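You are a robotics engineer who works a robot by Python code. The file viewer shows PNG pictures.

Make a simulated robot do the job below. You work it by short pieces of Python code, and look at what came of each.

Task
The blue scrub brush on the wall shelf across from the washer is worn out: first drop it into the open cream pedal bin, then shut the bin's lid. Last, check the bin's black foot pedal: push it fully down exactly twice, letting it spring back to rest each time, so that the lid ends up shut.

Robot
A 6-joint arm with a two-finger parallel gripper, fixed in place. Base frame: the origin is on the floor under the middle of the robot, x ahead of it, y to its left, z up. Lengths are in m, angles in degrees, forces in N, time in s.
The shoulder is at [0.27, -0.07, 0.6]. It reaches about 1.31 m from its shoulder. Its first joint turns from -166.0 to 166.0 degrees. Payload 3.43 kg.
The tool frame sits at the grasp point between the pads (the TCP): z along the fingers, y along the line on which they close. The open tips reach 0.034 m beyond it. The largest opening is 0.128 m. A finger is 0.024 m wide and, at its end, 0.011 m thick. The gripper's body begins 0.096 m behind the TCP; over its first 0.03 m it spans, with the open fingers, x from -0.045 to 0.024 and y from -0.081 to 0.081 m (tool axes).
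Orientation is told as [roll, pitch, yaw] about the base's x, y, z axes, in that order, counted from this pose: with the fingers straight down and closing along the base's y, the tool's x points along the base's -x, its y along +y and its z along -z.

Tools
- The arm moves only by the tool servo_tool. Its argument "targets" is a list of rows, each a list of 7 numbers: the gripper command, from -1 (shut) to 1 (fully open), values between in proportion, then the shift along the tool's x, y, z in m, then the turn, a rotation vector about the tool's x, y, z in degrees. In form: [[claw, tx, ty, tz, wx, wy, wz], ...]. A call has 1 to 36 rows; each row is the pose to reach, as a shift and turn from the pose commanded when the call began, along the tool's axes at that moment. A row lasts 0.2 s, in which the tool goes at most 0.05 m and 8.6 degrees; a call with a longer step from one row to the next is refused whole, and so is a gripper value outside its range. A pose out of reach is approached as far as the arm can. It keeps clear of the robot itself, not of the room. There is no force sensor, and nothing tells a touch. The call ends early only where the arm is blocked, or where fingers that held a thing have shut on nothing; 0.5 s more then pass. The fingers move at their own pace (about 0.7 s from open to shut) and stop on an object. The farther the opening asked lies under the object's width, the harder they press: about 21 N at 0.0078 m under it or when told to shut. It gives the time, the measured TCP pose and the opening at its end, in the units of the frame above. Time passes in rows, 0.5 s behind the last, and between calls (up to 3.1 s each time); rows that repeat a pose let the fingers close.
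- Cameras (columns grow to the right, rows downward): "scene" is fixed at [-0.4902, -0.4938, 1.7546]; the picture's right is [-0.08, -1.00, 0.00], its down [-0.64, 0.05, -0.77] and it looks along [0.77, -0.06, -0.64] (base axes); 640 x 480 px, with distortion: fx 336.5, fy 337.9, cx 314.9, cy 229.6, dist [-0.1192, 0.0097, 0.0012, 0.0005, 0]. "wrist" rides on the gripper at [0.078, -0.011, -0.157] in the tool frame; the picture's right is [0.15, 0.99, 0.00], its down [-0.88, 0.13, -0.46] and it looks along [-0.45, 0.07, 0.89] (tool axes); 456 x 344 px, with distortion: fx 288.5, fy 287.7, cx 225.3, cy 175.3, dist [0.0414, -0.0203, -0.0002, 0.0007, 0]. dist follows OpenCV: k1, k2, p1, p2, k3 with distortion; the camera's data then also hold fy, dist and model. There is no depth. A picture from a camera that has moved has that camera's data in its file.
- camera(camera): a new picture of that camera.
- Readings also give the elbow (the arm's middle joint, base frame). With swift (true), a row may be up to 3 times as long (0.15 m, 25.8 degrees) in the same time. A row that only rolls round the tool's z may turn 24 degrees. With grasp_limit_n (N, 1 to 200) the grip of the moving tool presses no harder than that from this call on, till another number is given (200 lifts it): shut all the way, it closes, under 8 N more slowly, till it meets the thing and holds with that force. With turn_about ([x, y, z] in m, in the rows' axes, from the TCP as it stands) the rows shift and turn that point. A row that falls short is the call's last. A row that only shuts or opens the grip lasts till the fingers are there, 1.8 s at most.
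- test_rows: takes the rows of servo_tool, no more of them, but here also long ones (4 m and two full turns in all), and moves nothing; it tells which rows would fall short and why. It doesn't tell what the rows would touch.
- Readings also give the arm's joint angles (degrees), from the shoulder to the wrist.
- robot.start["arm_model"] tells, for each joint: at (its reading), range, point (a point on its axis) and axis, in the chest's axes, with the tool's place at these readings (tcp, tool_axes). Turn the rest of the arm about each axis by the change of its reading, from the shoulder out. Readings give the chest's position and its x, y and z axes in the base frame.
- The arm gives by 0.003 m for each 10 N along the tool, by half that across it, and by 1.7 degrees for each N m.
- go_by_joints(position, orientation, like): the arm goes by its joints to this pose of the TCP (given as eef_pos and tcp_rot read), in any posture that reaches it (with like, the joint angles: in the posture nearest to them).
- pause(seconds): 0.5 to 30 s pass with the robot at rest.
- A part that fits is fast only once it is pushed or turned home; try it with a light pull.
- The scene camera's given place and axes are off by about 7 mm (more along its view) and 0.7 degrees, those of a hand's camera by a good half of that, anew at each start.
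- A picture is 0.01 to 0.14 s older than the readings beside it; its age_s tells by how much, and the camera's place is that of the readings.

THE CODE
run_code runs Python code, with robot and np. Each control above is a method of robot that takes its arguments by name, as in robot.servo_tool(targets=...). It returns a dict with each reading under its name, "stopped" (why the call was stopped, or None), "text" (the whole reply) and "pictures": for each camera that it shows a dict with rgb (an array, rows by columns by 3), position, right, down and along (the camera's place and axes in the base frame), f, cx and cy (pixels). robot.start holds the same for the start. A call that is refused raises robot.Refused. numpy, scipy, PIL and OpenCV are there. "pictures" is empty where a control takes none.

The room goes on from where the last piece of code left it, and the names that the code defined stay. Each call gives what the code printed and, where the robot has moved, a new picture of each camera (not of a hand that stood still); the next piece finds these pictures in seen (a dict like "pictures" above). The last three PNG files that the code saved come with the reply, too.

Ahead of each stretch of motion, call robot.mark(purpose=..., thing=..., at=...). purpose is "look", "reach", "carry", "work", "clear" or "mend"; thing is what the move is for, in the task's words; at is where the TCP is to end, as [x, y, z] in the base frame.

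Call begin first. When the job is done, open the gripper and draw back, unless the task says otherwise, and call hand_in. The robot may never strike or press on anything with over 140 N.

Request:
begin()

```text
The code runs in /workdir/runs/start0.
clock: 0.0
eef_pos: [0.8068, -0.1985, 0.9269]
tcp_rot: [0.2, 0.1, 0.0]
gripper_width: 0.1282
joint angles: [13.4, 1.6, 0.0, 92.6, 0.0, 85.8, -13.4]
elbow: [0.3297, -0.0798, 1.1706]
chest position: [0.2713, 0.0003, 0.5992]
chest axes: [[1.0, 0.0, -0.0016], [0.0, 1.0, 0.001], [0.0016, -0.001, 1.0]]
at 0 s; pictures: scene, wrist
```

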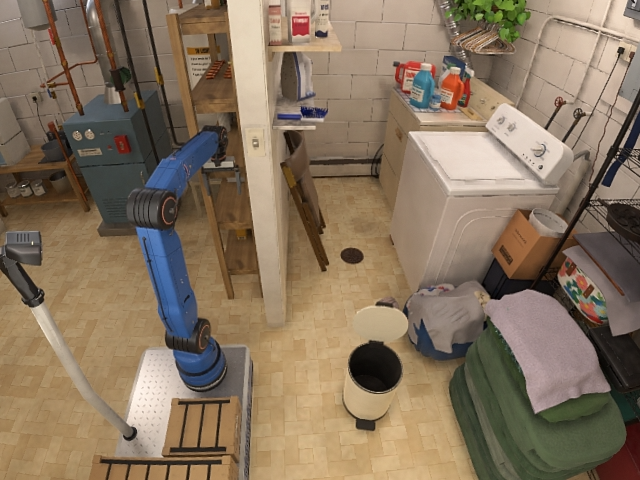

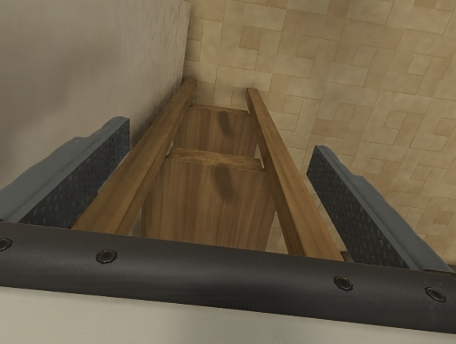

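```python
from PIL import Image
import cv2, json
S=robot.start
print(S.keys())
print(S['arm_model'])
for k,p in S['pictures'].items():
    print(k,{a:b for a,b in p.items() if a!='rgb'})
def crop(img,x0,y0,x1,y1,s,name):
    im=Image.fromarray(img[y0:y1,x0:x1]).resize(((x1-x0)*s,(y1-y0)*s),Image.BICUBIC); im.save(name)
sc=S['pictures']['scene']['rgb']
crop(sc,240,60,360,160,8,'a.png')
crop(sc,320,290,440,440,7,'b.png')
crop(sc,0,0,640,480,2,'c.png')
```

```text
dict_keys(['stopped', 'text', 'clock', 'eef_pos', 'tcp_rot', 'gripper_width', 'joint angles', 'elbow', 'chest position', 'chest axes', 'pictures', 'arm_model'])
{'at': [13.41, 1.64, 0.0, 92.57, 0.0, 85.76, -13.41], 'range': [[-164.0, 164.0], [-84.0, 118.0], [0.0, 0.0], [2.0, 147.0], [-164.0, 164.0], [-115.0, 115.0], [-172.0, 172.0]], 'point': [[-0.0007, -0.0696, -0.1633], [-0.0009, -0.0694, 0.0017], [0.0036, -0.0704, 0.1734], [0.0577, -0.083, 0.5727], [0.2123, -0.1199, 0.6063], [0.534, -0.1966, 0.5825], [0.5341, -0.1966, 0.5125]], 'axis': [[0.0016, -0.001, -1.0], [0.2319, 0.9727, -0.0006], [0.0, 0.0, 0.0], [0.2319, 0.9727, -0.0006], [0.9702, -0.2313, -0.0716], [0.2319, 0.9727, -0.0006], [0.0021, -0.0011, -1.0]], 'slides': [False, False, False, False, False, False, False], 'tcp': [0.5345, -0.1968, 0.3315], 'tool_axes': [[-1.0, -0.0001, -0.0021], [0.0, 1.0, -0.0011], [0.0021, -0.0011, -1.0]]}
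scene {'position': array([-0.4902, -0.4938,  1.7546]), 'right': array([-0.0766, -0.9971,  0.    ]), 'down': array([-0.6373,  0.049 , -0.7691]), 'along': array([ 0.7668, -0.0589, -0.6392]), 'f': 336.5, 'cx': 314.9, 'cy': 229.6, 'fy': 337.9, 'dist': array([-0.1192,  0.0097,  0.0012,  0.0005,  0.    ]), 'model': 'radial', 'age_s': 0.072}
wrist {'position': array([ 0.7309, -0.2114,  1.0834]), 'right': array([-0.1461,  0.9893,  0.0011]), 'down': array([0.8814, 0.1296, 0.4541]), 'along': array([ 0.4492,  0.0673, -0.8909]), 'f': 288.5, 'cx': 225.3, 'cy': 175.3, 'fy': 287.7, 'dist': array([ 0.0414, -0.0203, -0.0002,  0.0007,  0.    ]), 'model': 'radial', 'age_s': 0.018}
at 0 s; pictures: a.png, b.png, c.png
```

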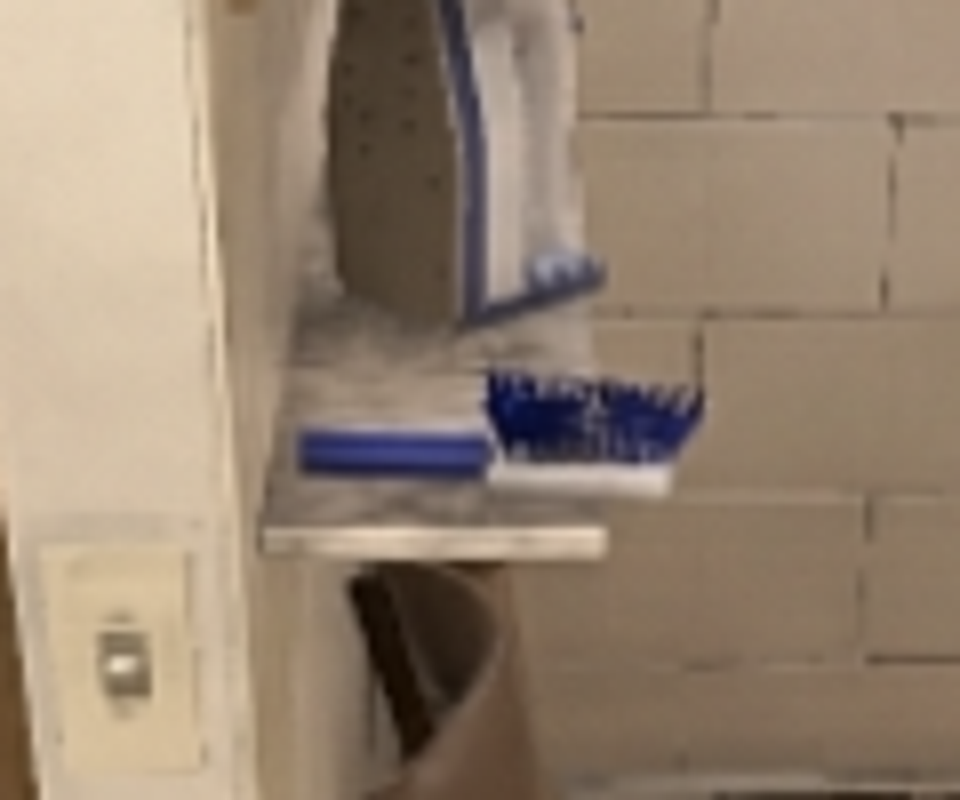

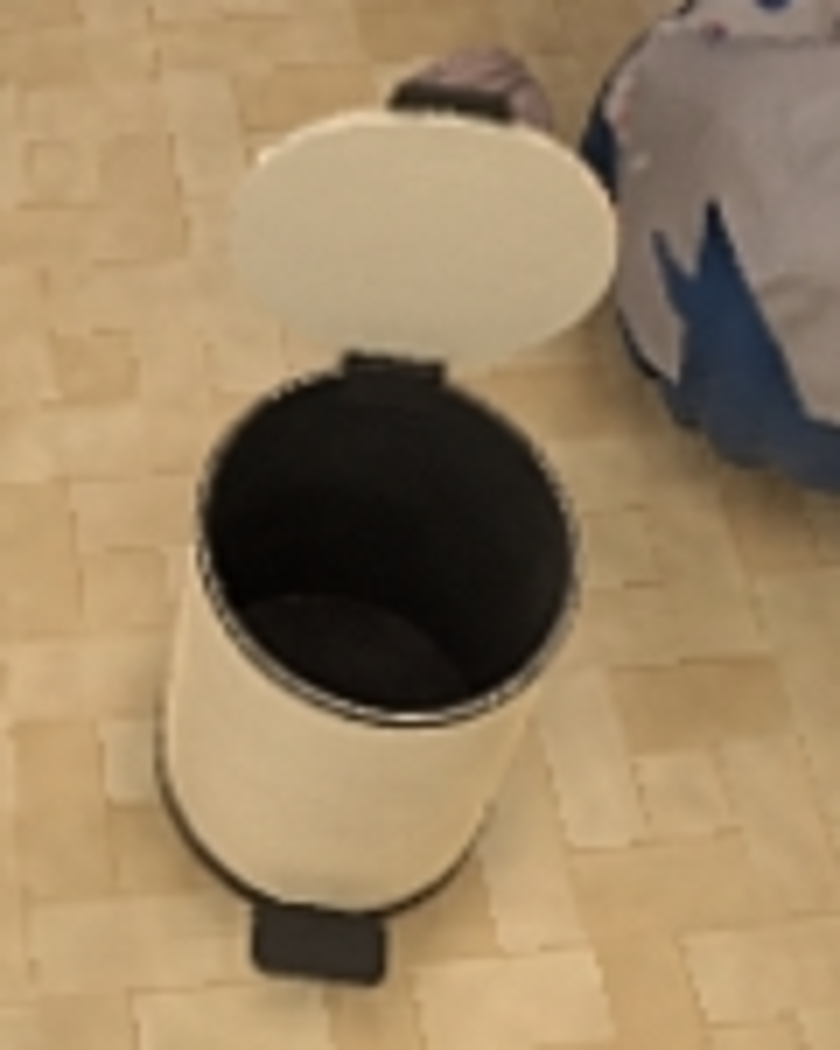

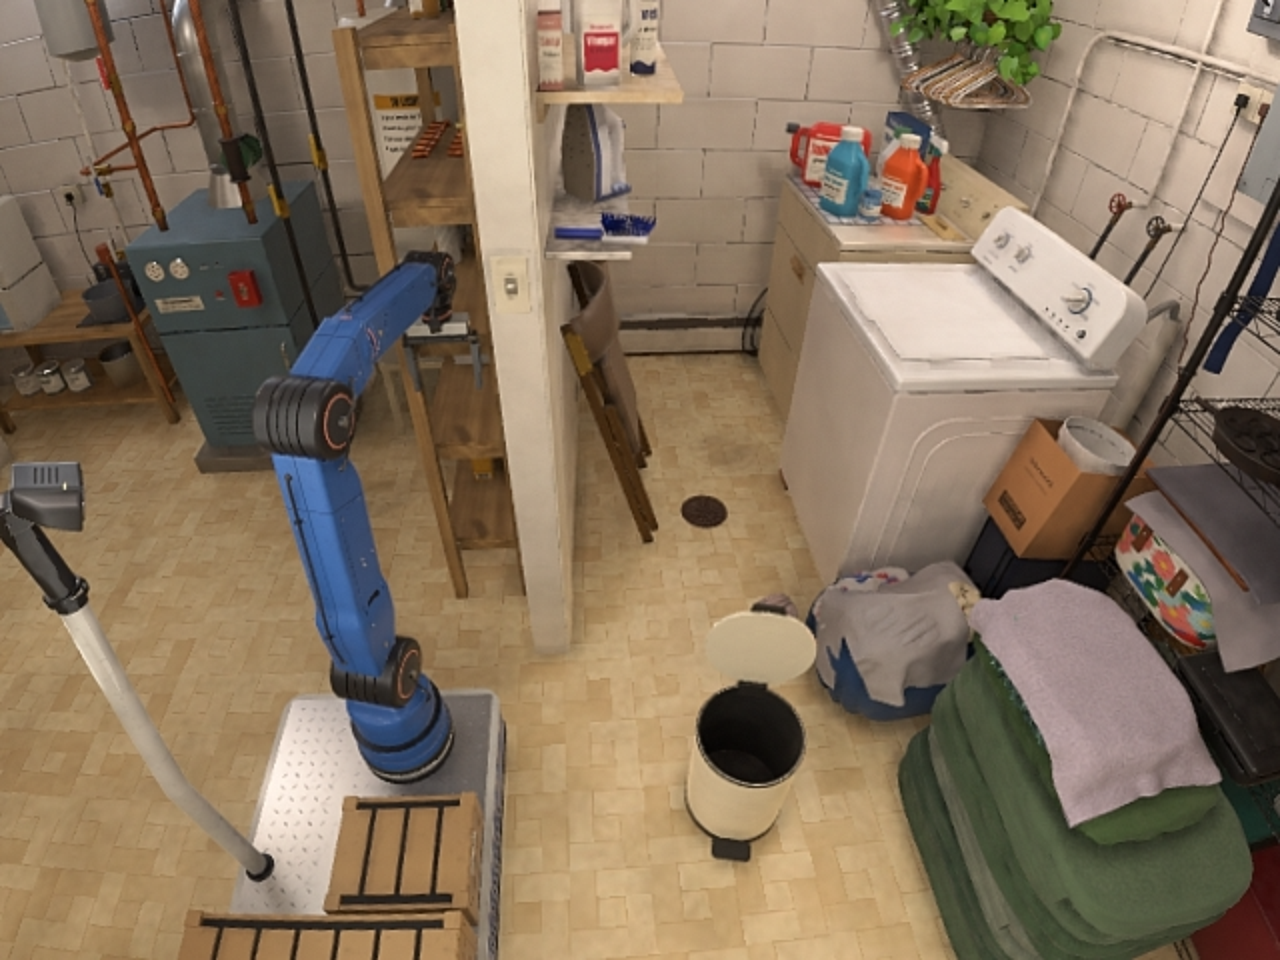

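```python
from scipy.spatial.transform import Rotation as Rot
np.set_printoptions(precision=4,suppress=True)
def K(p): return np.array([[p['f'],0,p['cx']],[0,p.get('fy',p['f']),p['cy']],[0,0,1]])
def CR(p):
    return np.stack([p['right'],p['down'],p['along']],1)
def ray(p,u,v):
    q=cv2.undistortPointsIter(np.array([[[u,v]]],float),K(p),np.array(p['dist'],float),None,None,(cv2.TERM_CRITERIA_COUNT|cv2.TERM_CRITERIA_EPS,100,1e-9))[0,0]
    d=CR(p)@np.array([q[0],q[1],1]); return np.array(p['position']),d/np.linalg.norm(d)
def hit(p,u,v,val,ax=2):
    o,d=ray(p,u,v); return o+d*(val-o[ax])/d[ax]
def proj(p,P):
    P=np.atleast_2d(np.array(P,float)); Q=(P-p['position'])@CR(p)
    return cv2.projectPoints(Q,np.zeros(3),np.zeros(3),K(p),np.array(p['dist'],float))[0][:,0]
def tri(obs):
    A=np.zeros((3,3));b=np.zeros(3);rs=[]
    for p,u,v in obs:
        o,d=ray(p,u,v);M=np.eye(3)-np.outer(d,d);A+=M;b+=M@o;rs.append((o,M))
    X=np.linalg.solve(A,b); return X,[np.linalg.norm(M@(X-o)) for o,M in rs]
s0=S['pictures']['scene']; w0=S['pictures']['wrist']
print('wall foot',hit(s0,268,326,0),hit(s0,284,326,0),hit(s0,288,250,0))
print('wooden leg',hit(s0,231,298,0),hit(s0,262,297,0))
print('wrist legs',hit(w0,190,80,0),hit(w0,252,88,0), hit(w0,184,66,0),hit(w0,190,2,0))
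print('pedal',hit(s0,356,428,0.03),hit(s0,375,430,0.03),hit(s0,356,419,0.03),hit(s0,375,421,0.03))
print('bin base',hit(s0,342.5,396,0),hit(s0,390,405,0),hit(s0,368,421,0))
for z in (0.25,0.28,0.3,0.33):
    print(z,[hit(s0,u,v,z) for u,v in [(348,364),(403,370),(378,393),(375,342)]])
for x in (0.8,0.85,0.9,0.95,1.0,1.1):
    print(x,[hit(s0,u,v,x,0) for u,v in [(273,126),(316,126),(278,116),(301,116),(324,120),(341,49),(270,49)]])
```

```text
wall foot [ 0.7196 -0.2984  0.    ] [ 0.713  -0.3964 -0.    ] [ 1.3891 -0.4327  0.    ]
wooden leg [ 0.9536 -0.047  -0.    ] [ 0.9487 -0.2531  0.    ]
wrist legs [ 0.9146 -0.3113  0.    ] [ 0.9095 -0.0857  0.    ] [ 0.8708 -0.3363  0.    ] [ 0.6774 -0.3323  0.    ]
pedal [ 0.078  -0.7359  0.03  ] [ 0.0597 -0.8257  0.03  ] [ 0.1208 -0.7426  0.03  ] [ 0.1021 -0.834   0.03  ]
bin base [ 0.2551 -0.6953  0.    ] [ 0.1844 -0.9328  0.    ] [ 0.1159 -0.805   0.    ]
0.25 [array([ 0.302 , -0.7137,  0.25  ]), array([ 0.2463, -0.9703,  0.25  ]), array([ 0.1478, -0.8283,  0.25  ]), array([ 0.4092, -0.8675,  0.25  ])]
0.28 [array([ 0.2863, -0.7093,  0.28  ]), array([ 0.2316, -0.9608,  0.28  ]), array([ 0.1351, -0.8216,  0.28  ]), array([ 0.3913, -0.86  ,  0.28  ])]
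0.3 [array([ 0.2757, -0.7064,  0.3   ]), array([ 0.2218, -0.9545,  0.3   ]), array([ 0.1266, -0.8172,  0.3   ]), array([ 0.3793, -0.8551,  0.3   ])]
0.33 [array([ 0.2599, -0.702 ,  0.33  ]), array([ 0.2072, -0.945 ,  0.33  ]), array([ 0.1139, -0.8105,  0.33  ]), array([ 0.3614, -0.8476,  0.33  ])]
0.8 [array([ 0.8   , -0.4252,  1.2253]), array([ 0.8   , -0.5973,  1.2189]), array([ 0.8   , -0.4476,  1.2658]), array([ 0.8   , -0.5379,  1.2626]), array([ 0.8   , -0.6293,  1.2432]), array([ 0.8   , -0.6863,  1.5097]), array([ 0.8   , -0.434 ,  1.5144])]
0.85 [array([ 0.85  , -0.4225,  1.2048]), array([ 0.85  , -0.6013,  1.1982]), array([ 0.85  , -0.4458,  1.2469]), array([ 0.85  , -0.5396,  1.2435]), array([ 0.85  , -0.6345,  1.2234]), array([ 0.85  , -0.6938,  1.5002]), array([ 0.85  , -0.4316,  1.5051])]
0.9 [array([ 0.9   , -0.4198,  1.1843]), array([ 0.9   , -0.6053,  1.1774]), array([ 0.9  , -0.444,  1.228]), array([ 0.9   , -0.5413,  1.2244]), array([ 0.9   , -0.6398,  1.2036]), array([ 0.9   , -0.7012,  1.4907]), array([ 0.9   , -0.4293,  1.4958])]
0.95 [array([ 0.95  , -0.4172,  1.1638]), array([ 0.95  , -0.6093,  1.1567]), array([ 0.95  , -0.4422,  1.209 ]), array([ 0.95  , -0.543 ,  1.2054]), array([ 0.95  , -0.645 ,  1.1838]), array([ 0.95  , -0.7087,  1.4812]), array([ 0.95  , -0.427 ,  1.4865])]
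1.0 [array([ 1.    , -0.4145,  1.1433]), array([ 1.    , -0.6133,  1.1359]), array([ 1.    , -0.4405,  1.1901]), array([ 1.    , -0.5447,  1.1863]), array([ 1.    , -0.6503,  1.164 ]), array([ 1.    , -0.7162,  1.4717]), array([ 1.    , -0.4247,  1.4772])]
1.1 [array([ 1.1   , -0.4092,  1.1022]), array([ 1.1   , -0.6214,  1.0944]), array([ 1.1   , -0.4369,  1.1522]), array([ 1.1   , -0.5482,  1.1482]), array([ 1.1   , -0.6608,  1.1243]), array([ 1.1   , -0.7311,  1.4527]), array([ 1.1   , -0.42  ,  1.4586])]
at 0 s; pictures: none, as the robot has not moved
```

```python
crop(sc,200,0,360,180,6,'a.png')
crop(sc,200,170,360,350,6,'b.png')
crop(w0['rgb'],0,0,456,344,2,'c.png')
for x in (0.66,0.70):
    print(x,[hit(s0,u,v,x,0) for u,v in [(228,0),(262,0),(243,130),(270,130),(256,250),(277,250)]])
print(proj(s0,[0.8068,-0.1985,0.9269]),proj(s0,[[0.8068,-0.1985+.064,0.9269-0.034],[0.8068,-0.1985-.064,0.9269-0.034]]))
```

```text
0.66 [array([ 0.66  , -0.3262,  1.6852]), array([ 0.66  , -0.4259,  1.6811]), array([ 0.66  , -0.3248,  1.2726]), array([ 0.66  , -0.4208,  1.2681]), array([ 0.66  , -0.3087,  0.691 ]), array([ 0.66  , -0.4055,  0.6843])]
0.7 [array([ 0.7   , -0.3204,  1.6828]), array([ 0.7   , -0.4235,  1.6785]), array([ 0.7   , -0.3189,  1.2559]), array([ 0.7   , -0.4183,  1.2512]), array([ 0.7   , -0.3023,  0.654 ]), array([ 0.7   , -0.4024,  0.6471])]
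[[227.8382 190.6598]] [[215.1285 197.6181]
 [242.9342 196.2187]]
at 0 s; pictures: a.png, b.png, c.png
```

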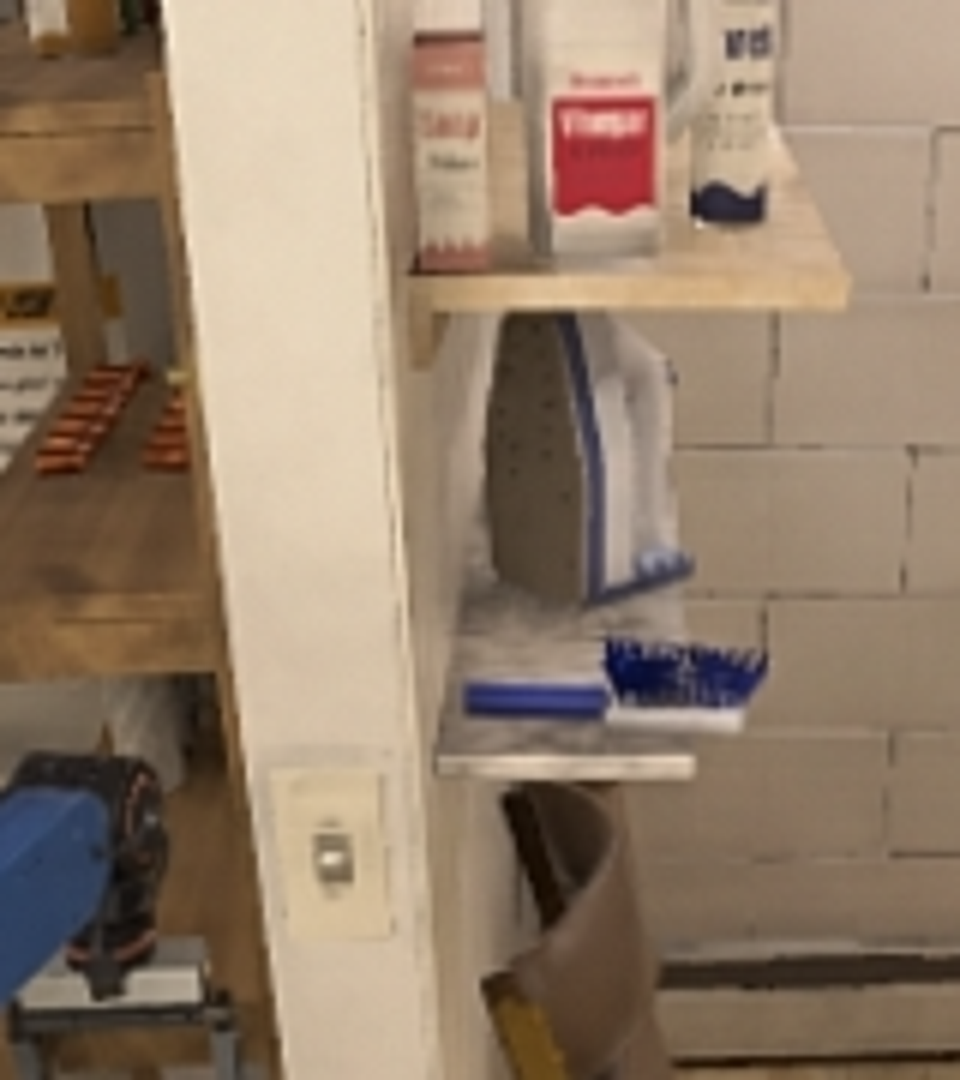

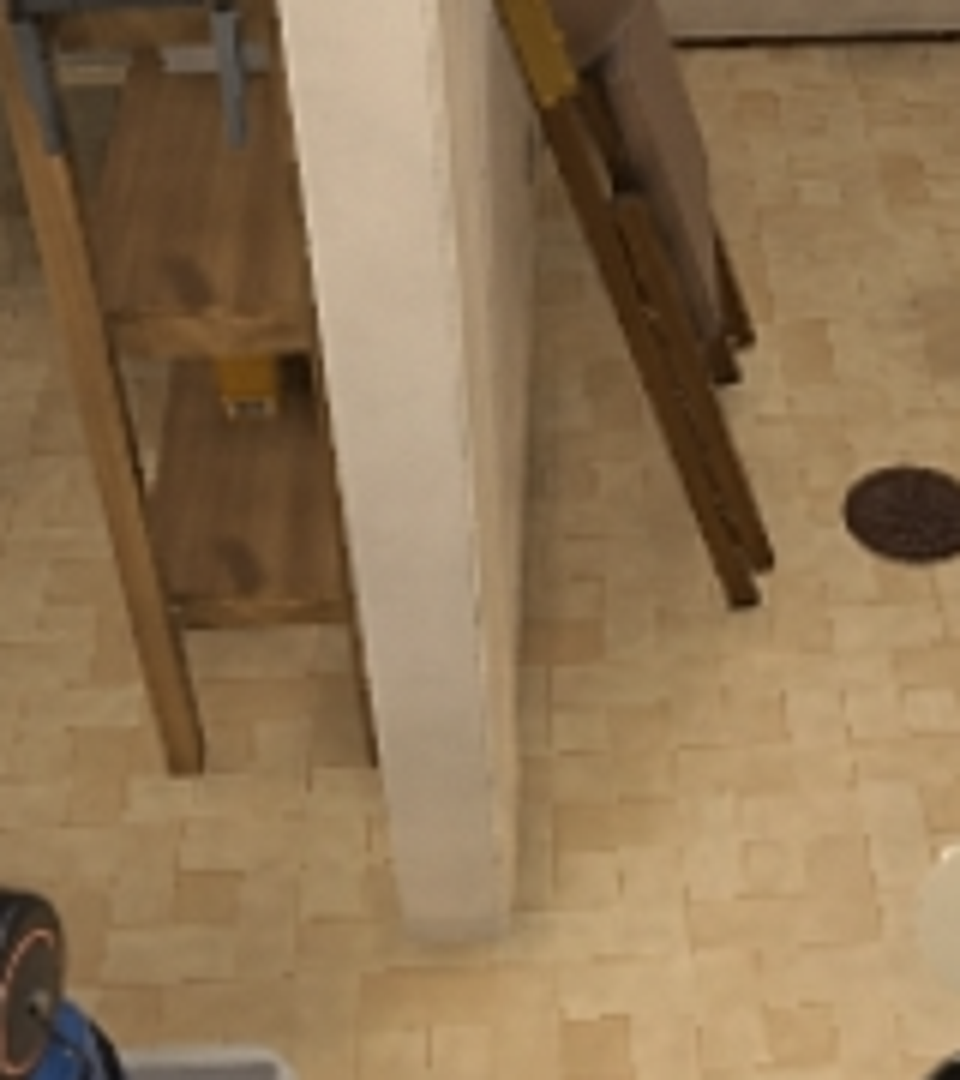

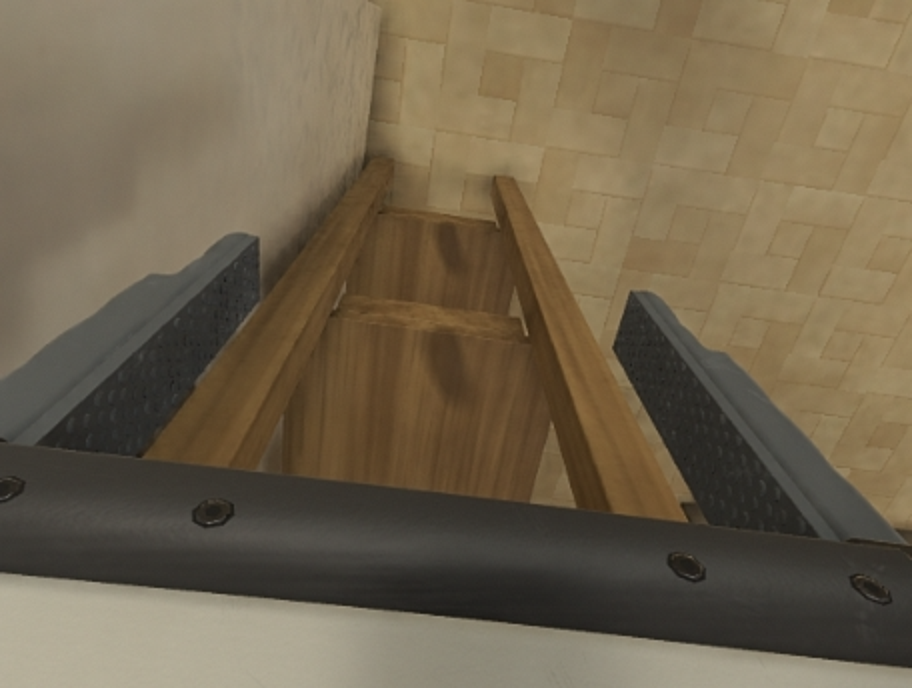

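```python
from scipy.optimize import least_squares
from scipy.interpolate import CubicSpline, PchipInterpolator
AM=S['arm_model']; CP=np.array(S['chest position']); CA=np.array(S['chest axes']).T
R0=np.diag([-1.,1,-1])
q0=np.array(AM['at']); PT=np.array(AM['point']); AX=np.array(AM['axis']); RG=np.array(AM['range'])
def fk(q):
    R=np.eye(3);t=np.zeros(3);pts=[]
    for i in range(7):
        pts.append(CP+CA@(R@PT[i]+t))
        if i==2: continue
        a=AX[i]/np.linalg.norm(AX[i]); Ri=Rot.from_rotvec(a*np.radians(q[i]-q0[i])).as_matrix()
        t=t+R@(PT[i]-Ri@PT[i]); R=R@Ri
    Rt=CA@R@np.array(AM['tool_axes']).T
    return CP+CA@(R@np.array(AM['tcp'])+t), Rot.from_matrix(Rt).as_matrix(), np.array(pts)
J=[0,1,3,4,5,6]
def ik(p,R,qs):
    def f(x):
        q=np.zeros(7);q[J]=x;P,Rr,_=fk(q)
        return np.r_[P-p,0.3*Rot.from_matrix(Rr@R.T).as_rotvec()]
    r=least_squares(f,np.array(qs,float)[J],x_scale=50); q=np.zeros(7);q[J]=r.x
    return q,np.linalg.norm(r.fun)
def Rof(rpy): return Rot.from_euler('xyz',rpy,degrees=True).as_matrix()@R0
def rpy(R): return Rot.from_matrix(R@R0.T).as_euler('xyz',degrees=True)
def Rzx(z,x):
    z=np.array(z,float);z/=np.linalg.norm(z);x=np.array(x,float);x-=z*(x@z);x/=np.linalg.norm(x)
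    return np.stack([x,np.cross(z,x),z],1)
print(fk(q0))
for p,z in [([0.62,-0.70,1.30],[1,0.1,-0.15]),([0.88,-0.65,1.22],[1,0,0]),([0.88,-0.65,1.22],[1,0.4,0])]:
    R=Rzx(z,[0,-1,0])
    for qs in ([60,10,0,70,90,60,0],[60,10,0,70,-90,60,0],[60,10,0,70,-90,-60,170],[60,10,0,70,90,-60,170]):
        print(p,z,ik(np.array(p),R,qs))
for z in (0.3,0.35,0.4): print(z,hit(s0,130+5,433+2,z),hit(s0,203+5,375+2,z),hit(s0,249+5,347+2,z),hit(s0,245+5,478,z))
print(hit(s0,25+5,250+2,0.05,0),hit(s0,25+5,250+2,0.2,0))
```

```text
(array([ 0.8063, -0.1968,  0.9296]), array([[-1.    , -0.    ,  0.0005],
       [-0.    ,  1.    , -0.0001],
       [-0.0005, -0.0001, -1.    ]]), array([[ 0.2703, -0.0691,  0.4358],
       [ 0.2704, -0.0691,  0.6008],
       [ 0.2752, -0.0703,  0.7725],
       [ 0.3299, -0.0833,  1.1717],
       [ 0.4846, -0.1202,  1.205 ],
       [ 0.8062, -0.1969,  1.1806],
       [ 0.8062, -0.1968,  1.1106]]))
[0.62, -0.7, 1.3] [1, 0.1, -0.15] (array([  81.1097,   17.9457,    0.    ,   52.5141,   80.9388,   89.8615,
       -159.3659]), np.float64(9.101103886320482e-08))
[0.62, -0.7, 1.3] [1, 0.1, -0.15] (array([ 81.098 ,  17.9281,   0.    ,  52.5341, -99.0632, -89.8548,
        20.6389]), np.float64(1.863215628380637e-06))
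[0.62, -0.7, 1.3] [1, 0.1, -0.15] (array([ 81.098 ,  17.9284,   0.    ,  52.5335, -99.0632, -89.8549,
        20.6391]), np.float64(1.3524057820801648e-11))
[0.62, -0.7, 1.3] [1, 0.1, -0.15] (array([ 81.1096,  17.9457,   0.    ,  52.5141,  80.9388,  89.8615,
       200.6341]), np.float64(2.7348788832135624e-11))
[0.88, -0.65, 1.22] [1, 0, 0] (array([  58.3173,   15.87  ,    0.    ,   69.8975,   87.3914,   58.4082,
       -175.0282]), np.float64(9.051714856026335e-07))
[0.88, -0.65, 1.22] [1, 0, 0] (array([ 58.3015,  15.8588,   0.    ,  69.9013, -92.6159, -58.3974,
         4.9866]), np.float64(8.511634430022462e-09))
[0.88, -0.65, 1.22] [1, 0, 0] (array([ 58.3015,  15.8589,   0.    ,  69.9013, -92.6159, -58.3974,
         4.9866]), np.float64(1.4353580273065676e-09))
[0.88, -0.65, 1.22] [1, 0, 0] (array([ 58.3174,  15.8701,   0.    ,  69.8973,  87.3912,  58.4083,
       184.972 ]), np.float64(8.017456117294978e-10))
[0.88, -0.65, 1.22] [1, 0.4, 0] (array([  60.815 ,   27.0067,    0.    ,   52.9244,   88.7011,   82.7253,
       -169.8474]), np.float64(7.265295458363659e-11))
[0.88, -0.65, 1.22] [1, 0.4, 0] (array([ 60.805 ,  26.99  ,   0.    ,  52.9408, -91.2994, -82.72  ,
        10.1584]), np.float64(2.77117077543272e-10))
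[0.88, -0.65, 1.22] [1, 0.4, 0] (array([ 60.805 ,  26.99  ,   0.    ,  52.9408, -91.2994, -82.72  ,
        10.1584]), np.float64(1.6594913833735906e-11))
[0.88, -0.65, 1.22] [1, 0.4, 0] (array([ 60.815 ,  27.0067,   0.    ,  52.9244,  88.7011,  82.7253,
       190.1526]), np.float64(6.70379219902081e-11))
0.3 [0.0008 0.2114 0.3   ] [ 0.2528 -0.0636  0.3   ] [ 0.3858 -0.2672  0.3   ] [-0.1672 -0.2749  0.3   ]
0.35 [-0.0161  0.1872  0.35  ] [ 0.2272 -0.0784  0.35  ] [ 0.3557 -0.275   0.35  ] [-0.1783 -0.2824  0.35  ]
0.4 [-0.033   0.1629  0.4   ] [ 0.2017 -0.0932  0.4   ] [ 0.3256 -0.2828  0.4   ] [-0.1894 -0.2899  0.4   ]
[0.05   0.1074 1.2811] [0.2    0.2744 1.1496]
at 0 s; pictures: none, as the robot has not moved
```

```python
from scipy.spatial.transform import RotationSpline
cur={'p':np.array(S['eef_pos']),'R':Rof(S['tcp_rot']),'q':np.array(S['joint angles']),'g':1.0}
def gw(w): return float(np.clip(2*w/0.128-1,-1,1))
def plan(wps,vmax=0.045,wmax=7.5,ramp=3):
    # wps: (pos,R,grip)
    P=[cur['p']]+[np.array(w[0],float) for w in wps]; Rs=[cur['R']]+[w[1] for w in wps]; G=[cur['g']]+[w[2] for w in wps]
    s=[0]
    for i in range(1,len(P)):
        s.append(s[-1]+max(np.linalg.norm(P[i]-P[i-1])/vmax,np.degrees(Rot.from_matrix(Rs[i]@Rs[i-1].T).magnitude())/wmax,1e-2))
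    s=np.array(s); ps=PchipInterpolator(s,np.array(P))
    Q=Rot.from_matrix(np.array(Rs)).as_quat()
    for i in range(1,len(Q)):
        if Q[i]@Q[i-1]<0: Q[i]*=-1
    qs=PchipInterpolator(s,Q); rs=lambda u: Rot.from_quat(qs(u))
    u=np.linspace(0,s[-1],1500); pp=ps(u); rr=rs(u)
    d=np.maximum(np.linalg.norm(np.diff(pp,axis=0),axis=1)/vmax,np.degrees((rr[1:]*rr[:-1].inv()).magnitude())/wmax)+1e-9
    L=np.r_[0,np.cumsum(d)]
    n=1
    while True:
        v=np.array([min(1,(i+1)/(ramp+1),(n-i)/(ramp+1)) for i in range(n)])
        if v.sum()>=L[-1]: break
        n+=1
    uu=np.interp(np.cumsum(v)/v.sum()*L[-1],L,u)
    return [(ps(x),rs(x).as_matrix(),float(np.interp(x,s,G))) for x in uu]
def rows_of(path,p0=None,Rb=None):
    p0=cur['p'] if p0 is None else p0; Rb=cur['R'] if Rb is None else Rb
    return [[float(g)]+[float(a) for a in Rb.T@(p-p0)]+[float(a) for a in Rot.from_matrix(Rb.T@R).as_rotvec(degrees=True)] for p,R,g in path]
def run(path,**kw):
    global last
    for i in range(0,len(path),36):
        part=path[i:i+36]
        r=robot.servo_tool(targets=rows_of(part),**kw); last=r
        pm=np.array(r['eef_pos']);Rm=Rof(r['tcp_rot'])
        cur['q']=np.array(r['joint angles']);cur['g']=part[-1][2]
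        e=pm-part[-1][0]; ea=Rot.from_matrix(Rm@part[-1][1].T).as_rotvec(degrees=True)
        print('t',r['clock'],'pos',pm,'err',e,ea.round(2),'w',r['gripper_width'],'q',cur['q'],'stopped',r['stopped'])
        if r['stopped']:
            cur['p']=pm;cur['R']=Rm;print(r['text']);return r
        cur['p']=part[-1][0].copy();cur['R']=part[-1][1].copy()
    return r
def gpts(g):
    h=(g+1)/2*0.064; L=[]
    for sx in (-.012,.012):
        for sy in (-1,1):
            L+= [[sx,sy*h,.034],[sx,sy*(h+.011),.034],[sx,sy*(h+.02),-.03],[sx,sy*(h+.03),-.096]]
    for x in (-.045,.03):
        for y in (-.105,0,.105):
            for z in (-.096,-.16): L.append([x,y,z])
    for y in (-.05,.03):
        for z in (-.14,-.19): L.append([.105,y,z])
    return np.array(L)
def boxd(P,lo,hi):
    d=np.maximum(np.maximum(np.array(lo)-P,P-np.array(hi)),0); return np.linalg.norm(d,axis=-1)
OBS={'wall':([0.68,-0.45,0],[2,-0.32,2.5]),'rack':([0.90,-0.32,0],[2,-0.05,1.7]),'upper':([0.70,-0.73,1.45],[1.5,-0.44,1.9]),'lower':([0.70,-0.66,1.15],[1.4,-0.44,1.3]),'plat':([-0.6,-0.31,0],[0.42,0.3,0.35])}
def check(path,obs=None,every=3):
    obs=OBS if obs is None else obs
    q=cur['q'].copy(); best={k:[9,9] for k in obs}
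    for i,(p,R,g) in enumerate(path):
        q,e=ik(p,R,q); pts=fk(q)[2]
        H=p+gpts(g)@R.T
        A=np.concatenate([np.linspace(pts[1],pts[3],12),np.linspace(pts[3],pts[4],4),np.linspace(pts[4],pts[5],10),pts[6:7]])
        for k,(lo,hi) in obs.items():
            best[k][0]=min(best[k][0],boxd(H,lo,hi).min()); best[k][1]=min(best[k][1],boxd(A,lo,hi).min()-0.065)
        bad=((q<RG[:,0]-1e-6)|(q>RG[:,1]+1e-6)).any() or e>1e-3
        if i%every==0 or i==len(path)-1 or bad: print(i,p.round(3),q.round(0),'BAD' if bad else '')
    print({k:np.round(v,3).tolist() for k,v in best.items()})
def Ryaw(a,pitch=0): 
    a=np.radians(a);b=np.radians(pitch); return Rzx([np.cos(a)*np.cos(b),np.sin(a)*np.cos(b),-np.sin(b)],[-np.sin(a),np.cos(a),0])
def sl(Ra,Rb,t): return Rot.from_rotvec(Rot.from_matrix(Rb@Ra.T).as_rotvec()*t).as_matrix()@Ra
RA=Ryaw(20)
path=plan([([0.62,-0.19,0.935],sl(cur['R'],RA,0.03),1),([0.52,-0.32,0.97],sl(cur['R'],RA,0.28),1),([0.53,-0.55,1.10],sl(cur['R'],RA,0.68),1),([0.60,-0.68,1.26],RA,1)])
check(path)
print(len(path),robot.test_rows(targets=rows_of(path))['text'])
```

```text
0 [ 0.796 -0.197  0.927] [ 14.   1.   0.  94.   0.  86. -14.] 
3 [ 0.7   -0.191  0.929] [ 16.  -9.   0. 103.   1.  85. -16.] 
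6 [ 0.578 -0.211  0.942] [ 30. -20.   0. 111.   8.  88. -26.] 
9 [ 0.52  -0.315  0.968] [ 62. -16.   0. 108.  24.  97. -45.] 
12 [ 0.522 -0.43   1.02 ] [ 76.  -4.   0.  96.  40. 107. -44.] 
15 [ 0.529 -0.538  1.09 ] [ 82.   7.   0.  83.  58. 114. -29.] 
18 [ 0.557 -0.625  1.178] [ 84.  15.   0.  70.  79. 112.  -7.] 
21 [ 0.595 -0.675  1.252] [ 83.  19.   0.  61.  91. 103.   9.] 
22 [ 0.6  -0.68  1.26] [ 82.  19.   0.  60.  92. 102.  11.] 
{'wall': [0.017, 0.057], 'rack': [0.059, 0.038], 'upper': [0.132, 0.265], 'lower': [0.067, 0.174], 'plat': [0.561, 0.186]}
23 every row is in reach
at 0 s; pictures: scene, wrist
```

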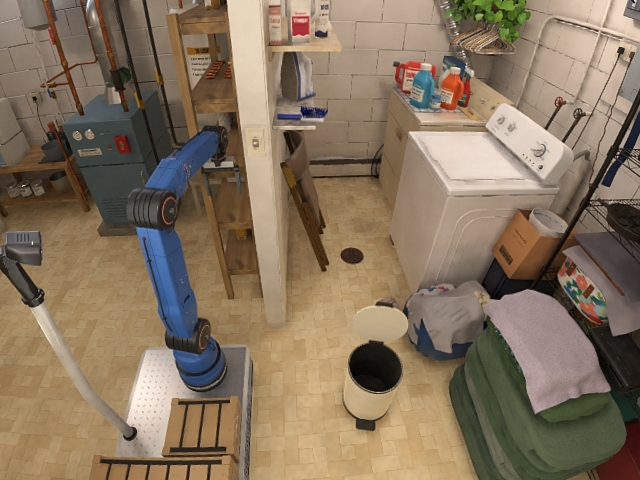

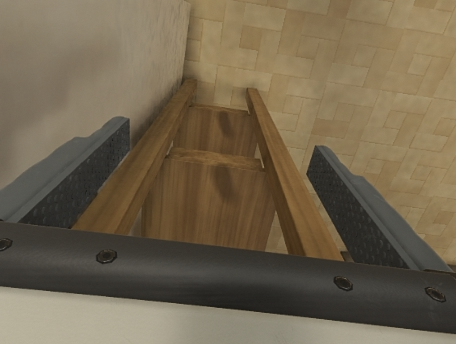

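```python
RA=Ryaw(15)
path=plan([([0.62,-0.185,0.935],sl(cur['R'],RA,0.03),1),([0.53,-0.32,0.97],sl(cur['R'],RA,0.28),1),([0.545,-0.55,1.10],sl(cur['R'],RA,0.68),1),([0.60,-0.68,1.26],RA,1)])
check(path[6:],every=4)
robot.mark(purpose='reach',thing='blue scrub brush',at=[0.60,-0.68,1.26])
r=run(path)
```

```text
0 [ 0.573 -0.217  0.944] [ 33. -20.   0. 111.   9.  88. -28.] 
4 [ 0.531 -0.371  0.99 ] [ 69. -11.   0. 103.  33. 100. -45.] 
8 [ 0.542 -0.526  1.081] [ 81.   5.   0.  86.  57. 110. -30.] 
12 [ 0.578 -0.646  1.206] [ 84.  15.   0.  69.  84. 105.  -1.] 
15 [ 0.6  -0.68  1.26] [83. 17.  0. 64. 91. 98.  9.] 
{'wall': [0.082, 0.084], 'rack': [0.283, 0.281], 'upper': [0.132, 0.269], 'lower': [0.068, 0.171], 'plat': [0.562, 0.186]}
t 5.8 pos [ 0.5987 -0.6782  1.2629] err [-0.0013  0.0018  0.0029] [-0.03  0.1   0.1 ] w 0.1282 q [82.8 16.3  0.  63.6 91.3 97.7 10. ] stopped None
at 6 s; pictures: scene, wrist
```

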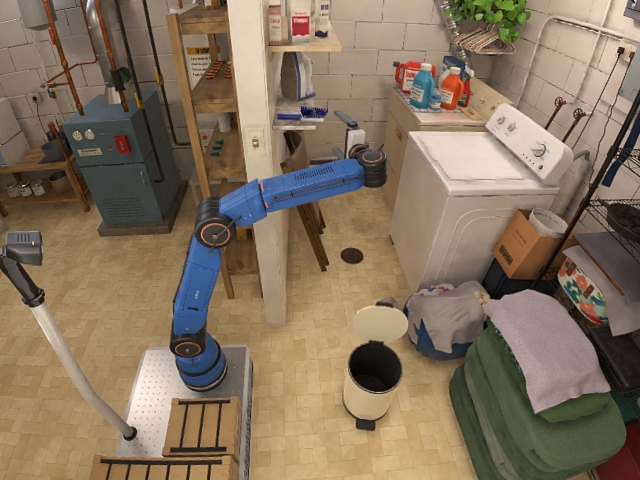

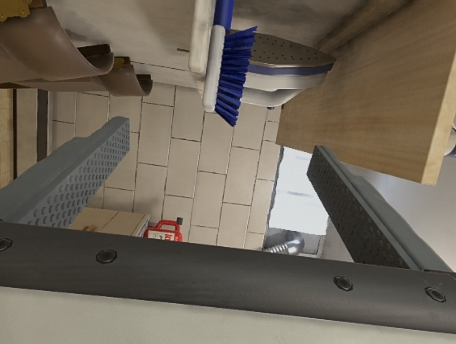

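```python
cur['p']=cur['p']+np.array([-0.0008,0.0017,0.0027])
s1=seen['scene'];w1=seen['wrist']
print({a:b for a,b in w1.items() if a!='rgb'})
crop(w1['rgb'],160,0,300,140,7,'a.png')
crop(s1['rgb'],265,95,375,175,9,'b.png')
crop(s0['rgb'],195,150,255,205,14,'c.png')
p1=np.array(r['eef_pos']);R1=Rof(r['tcp_rot'])
print(proj(s1,[p1+R1@np.array([0,sy*0.0695,0.034]) for sy in (1,-1)]))
print(proj(s0,[np.array([0.8063,-0.1975,0.928])+R0@np.array([0,sy*0.0695,0.034]) for sy in (1,-1)]))
print(proj(w1,[p1+R1@np.array([sx*0.012,sy*0.064,0.034]) for sy in (1,-1) for sx in (1,-1)]))
```

```text
{'position': array([ 0.4275, -0.6445,  1.2517]), 'right': array([-0.0364,  0.1433,  0.989 ]), 'down': array([-0.211 , -0.9684,  0.1326]), 'along': array([ 0.9768, -0.2039,  0.0655]), 'f': 288.5, 'cx': 225.3, 'cy': 175.3, 'fy': 287.7, 'dist': array([ 0.0414, -0.0203, -0.0002,  0.0007,  0.    ]), 'model': 'radial', 'age_s': 0.026}
[[340.7837 113.3772]
 [339.1263 150.0497]]
[[213.6603 197.5533]
 [243.8735 196.032 ]]
[[317.8522 147.458 ]
 [308.2948 177.2862]
 [134.0925 121.2722]
 [133.9915 153.7428]]
at 6 s; pictures: a.png, b.png, c.png
```

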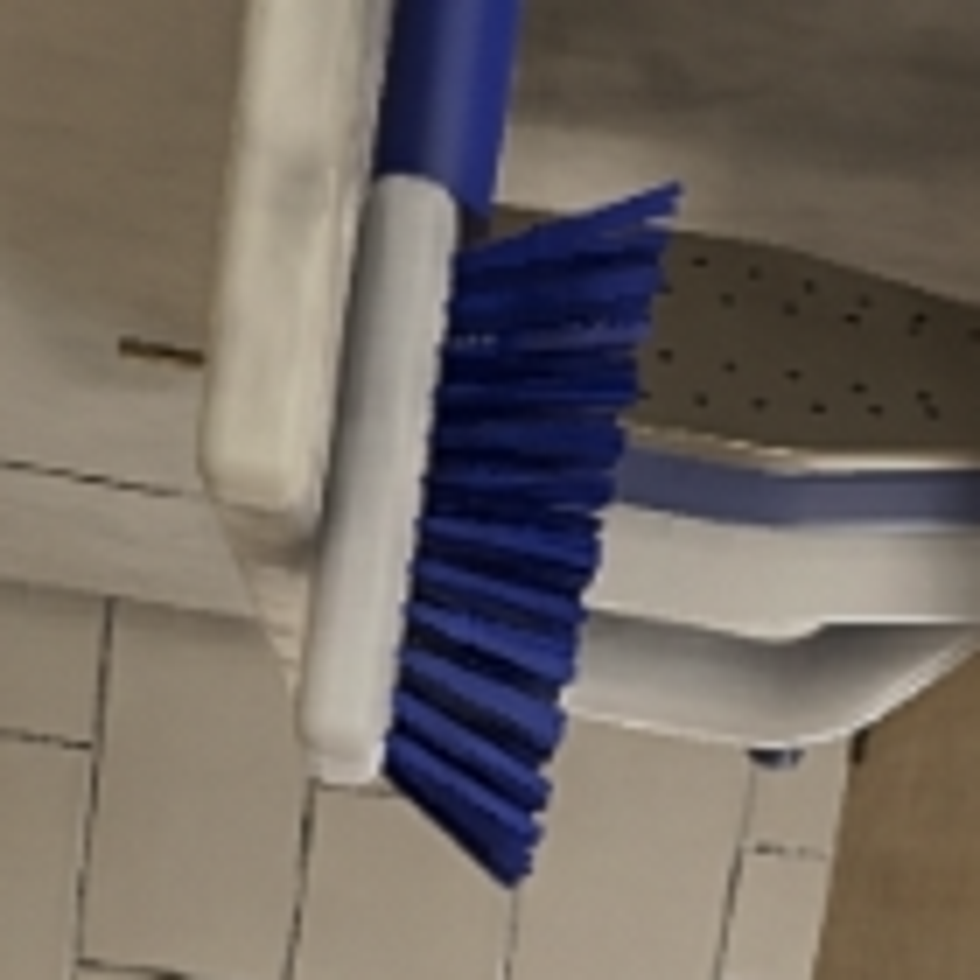

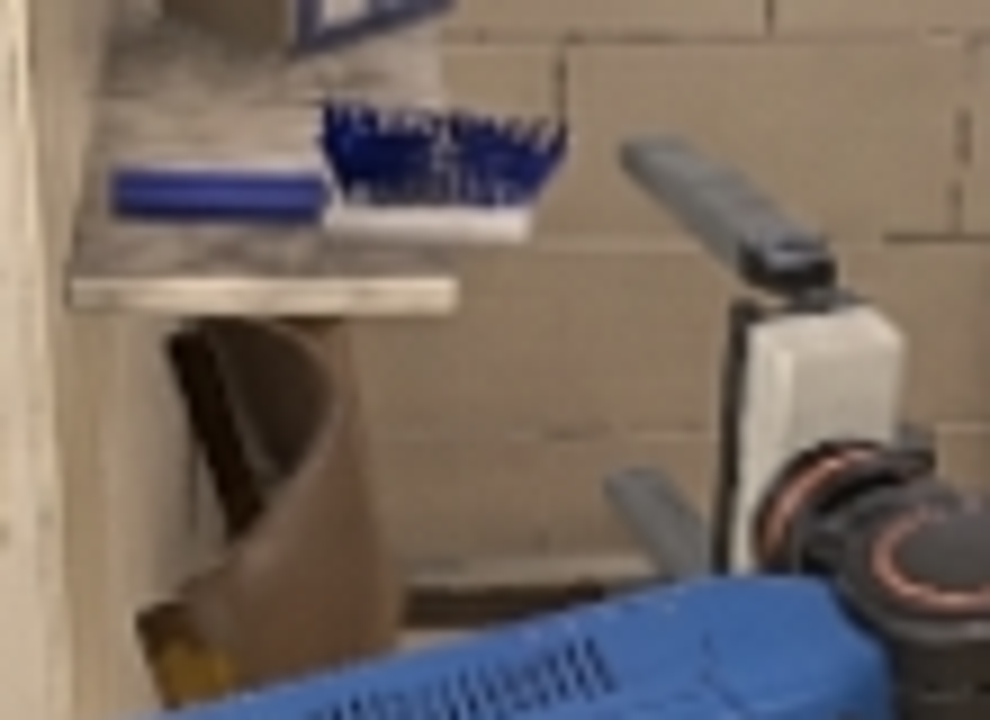

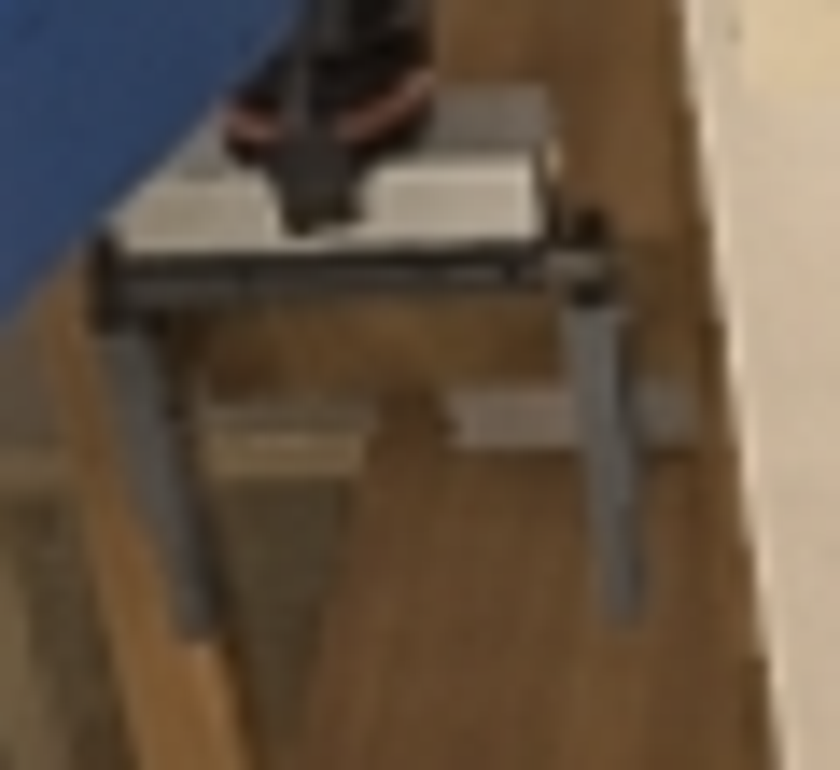

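```python
def adj(p,x):
    q=dict(p);C=Rot.from_matrix(CR(p)).as_matrix();q['position']=np.array(p['position'])+C@x[:3]
    C=C@Rot.from_rotvec(x[3:6]).as_matrix();q['right'],q['down'],q['along']=C.T;return q
def isw(p): return p['f']<300
known=[];pts={}
pS=np.array([0.8063,-0.1972,0.929])
known+=[(s1,336.9,111.2,p1+R1@np.array([0,.0695,.034])),(s1,334.8,148.0,p1+R1@np.array([0,-.0695,.034])),
        (s0,208.6,194.5,pS+R0@np.array([0,.0695,.034])),(s0,239.1,193.3,pS+R0@np.array([0,-.0695,.034]))]
for (u,v),(sx,sy) in zip([(315,145.5),(306.5,174),(129.5,118),(129.5,150)],[(1,1),(-1,1),(1,-1),(-1,-1)]):
    known.append((w1,u,v,p1+R1@np.array([sx*.012,sy*.0641,.034])))
A=lambda u,v:(w1,u/7+159.5,v/7-.5); B=lambda u,v:(s1,u/9+264.5,v/9+94.5)
pts['shelf_top']=[A(305,512),B(458,281)]
pts['shelf_bot']=[A(203,497),B(457,312)]
pts['head_end_bot']=[A(300,750),B(527,241)]
pts['head_in_bot']=[A(372,175),B(328,237)]
pts['upper_bot']=[(w1,421,183),(s1,340.5,51)]
pts['upper_top']=[(w1,435.5,185),(s1,341,44.5)]
pts['legL']=[(w0,255.5,88),(s0,227.5,298.5)]
pts['wallfoot']=[(w0,190.5,4),(s0,267,326.5)]
XC=np.zeros(12)
def ba():
    global XC,PX
    names=list(pts);X0=np.concatenate([tri([(cal(p),u,v) for p,u,v in pts[n]])[0] for n in names])
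    def f(x):
        c=lambda p:adj(p,x[6:12] if isw(p) else x[:6])
        res=list(x[:3]/np.array([.006,.006,.01]))+list(x[3:6]/np.radians(.6))+list(x[6:9]/.003)+list(x[9:12]/np.radians(.35))
        for p,u,v,P in known: res+=list((proj(c(p),P)[0]-[u,v])/0.8)
        for i,n in enumerate(names):
            for p,u,v in pts[n]: res+=list((proj(c(p),x[12+3*i:15+3*i])[0]-[u,v])/(1.3 if isw(p) else 0.7))
        return np.array(res)
    o=least_squares(f,np.r_[XC,X0],loss='soft_l1',x_scale=0.01);XC=o.x[:12]
    PX={n:o.x[12+3*i:15+3*i] for i,n in enumerate(names)}
    print('cost',o.cost,XC[:3],np.degrees(XC[3:6]),XC[6:9],np.degrees(XC[9:12]))
    for n in names: print(n,PX[n],[np.round(proj(cal(p),PX[n])[0]-[u,v],1).tolist() for p,u,v in pts[n]])
def cal(p): return adj(p,XC[6:12] if isw(p) else XC[:6])
ba()
```

```text
cost 4.45961845233626 [ 0.0006  0.0009 -0.0007] [-0.3216  0.8106 -0.2629] [0.0019 0.0018 0.0015] [-0.0488  0.1356 -0.0455]
shelf_top [ 0.7378 -0.6084  1.2375] [[-0.1, -0.3], [0.4, -0.2]]
shelf_bot [ 0.7401 -0.6083  1.2225] [[-0.1, -0.3], [0.4, -0.2]]
head_end_bot [ 0.7738 -0.6411  1.2396] [[-0.0, -0.2], [0.2, -0.1]]
head_in_bot [ 0.7795 -0.5524  1.2398] [[0.2, 0.3], [-0.3, 0.3]]
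upper_bot [ 0.753 -0.692  1.505] [[0.0, -0.1], [0.0, 0.0]]
upper_top [ 0.7568 -0.6927  1.5259] [[-0.0, 0.1], [-0.1, -0.0]]
legL [ 0.9046 -0.0706  0.0308] [[0.6, 0.0], [0.3, -0.0]]
wallfoot [ 0.6864 -0.3253  0.0168] [[-0.3, 0.1], [-0.2, 0.1]]
at 6 s; pictures: none, as the robot has not moved
```

```python
def H(o,val,ax=2): return hit(cal(o[0]),o[1],o[2],val,ax)
print('edge scene',[H(B(u,v),1.2375) for u,v in [(458,281),(452,245),(441,100),(437,30)]])
print('edge wrist (bottom)',[H(A(u,v),1.2225) for u,v in [(207,500),(255,605),(297,700)]])
for x in (0.775,0.79,0.81):
    print(x,[H(A(u,v),x,0) for u,v in [(300,745),(315,782),(385,745),(378,782),(515,887),(548,800),(563,715),(600,560),(680,188)]])
print('handle',H(B(113,195),1.25),H(B(322,200),1.25))
print('bristle far top',H(B(330,100),1.28),H(B(450,113),1.28),H(B(565,125),1.28),H(B(567,150),1.28))
crop(np.mean([s0['rgb'],s1['rgb']],0).astype(np.uint8),270,98,335,135,16,'a.png')
```

```text
edge scene [array([ 0.7358, -0.6067,  1.2375]), array([ 0.7755, -0.6075,  1.2375]), array([ 0.9576, -0.6174,  1.2375]), array([ 1.0613, -0.6238,  1.2375])]
edge wrist (bottom) [array([ 0.7487, -0.6079,  1.2225]), array([ 0.8746, -0.612 ,  1.2225]), array([ 1.1202, -0.6207,  1.2225])]
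0.775 [array([ 0.775 , -0.6405,  1.2396]), array([ 0.775 , -0.6461,  1.2428]), array([ 0.775 , -0.6385,  1.2535]), array([ 0.775 , -0.6446,  1.2532]), array([ 0.775 , -0.6584,  1.2785]), array([ 0.775 , -0.6434,  1.2818]), array([ 0.775 , -0.6294,  1.2821]), array([ 0.775 , -0.6043,  1.2843]), array([ 0.775 , -0.5478,  1.2878])]
0.79 [array([ 0.79  , -0.6403,  1.239 ]), array([ 0.79  , -0.6461,  1.2423]), array([ 0.79  , -0.6381,  1.2535]), array([ 0.79  , -0.6445,  1.2532]), array([ 0.79  , -0.6589,  1.2795]), array([ 0.79  , -0.6433,  1.283 ]), array([ 0.79  , -0.6287,  1.2834]), array([ 0.79  , -0.6025,  1.2856]), array([ 0.79  , -0.5435,  1.2893])]
0.81 [array([ 0.81  , -0.64  ,  1.2381]), array([ 0.81  , -0.6461,  1.2417]), array([ 0.81  , -0.6377,  1.2535]), array([ 0.81  , -0.6444,  1.2531]), array([ 0.81  , -0.6597,  1.281 ]), array([ 0.81  , -0.6431,  1.2846]), array([ 0.81  , -0.6277,  1.285 ]), array([ 0.81  , -0.6001,  1.2874]), array([ 0.81  , -0.5378,  1.2912])]
handle [ 0.8117 -0.4602  1.25  ] [ 0.7992 -0.5519  1.25  ]
bristle far top [ 0.8412 -0.5579  1.28  ] [ 0.8218 -0.6099  1.28  ] [ 0.8045 -0.6591  1.28  ] [ 0.7742 -0.6565  1.28  ]
at 6 s; pictures: a.png
```

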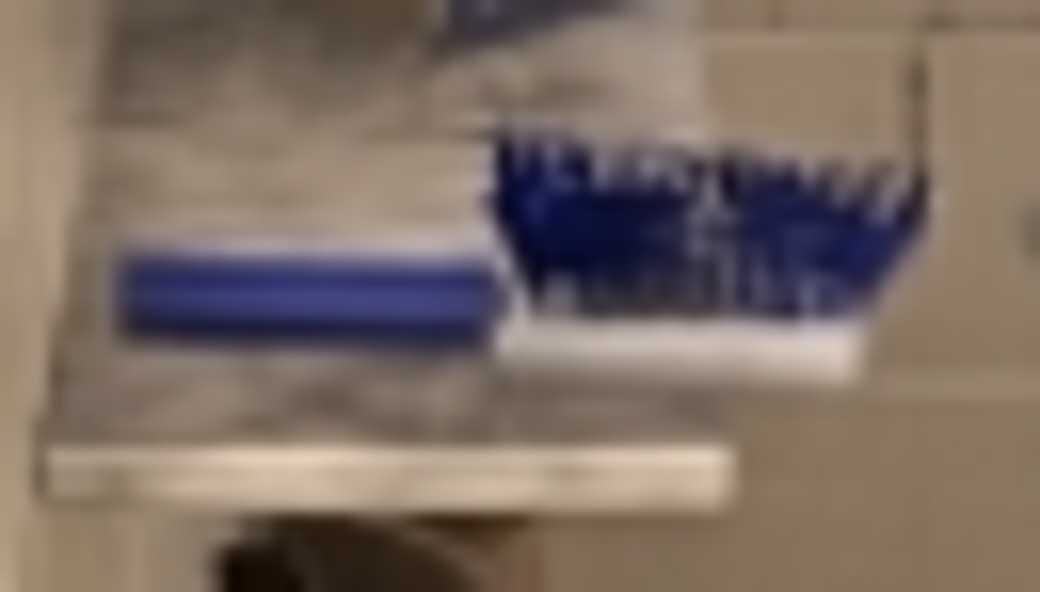

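```python
RB=Ryaw(-1)
path=plan([([0.69,-0.627,1.262],RB,gw(0.09))],ramp=2)
robot.mark(purpose='reach',thing='blue scrub brush',at=[0.69,-0.627,1.262])
r=run(path)
```

```text
t 7.3 pos [ 0.6916 -0.6269  1.2612] err [ 0.0016  0.0001 -0.0008] [-0.1  0.2 -0. ] w 0.0901 q [72.9  5.1  0.  78.6 87.9 72.1  6.4] stopped None
at 7 s; pictures: scene, wrist
```

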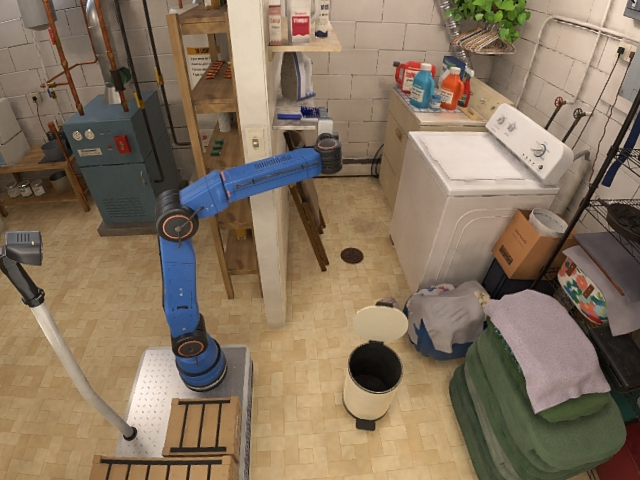

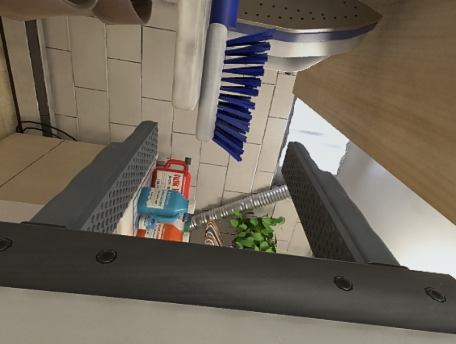

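```python
s2=seen['scene'];w2=seen['wrist'];p2=np.array(r['eef_pos']);R2=Rof(r['tcp_rot'])
crop(w2['rgb'],140,30,300,170,7,'a.png')
crop(s2['rgb'],265,95,375,175,9,'b.png')
for n in ['shelf_top','shelf_bot','head_end_bot','head_in_bot']: print(n,(proj(cal(w2),PX[n])[0]-[139.5,29.5])*7)
```

```text
shelf_top [382.8996 590.9084]
shelf_bot [237.8598 561.676 ]
head_end_bot [402.0693 767.4922]
head_in_bot [494.4861 -34.4303]
at 7 s; pictures: a.png, b.png
```

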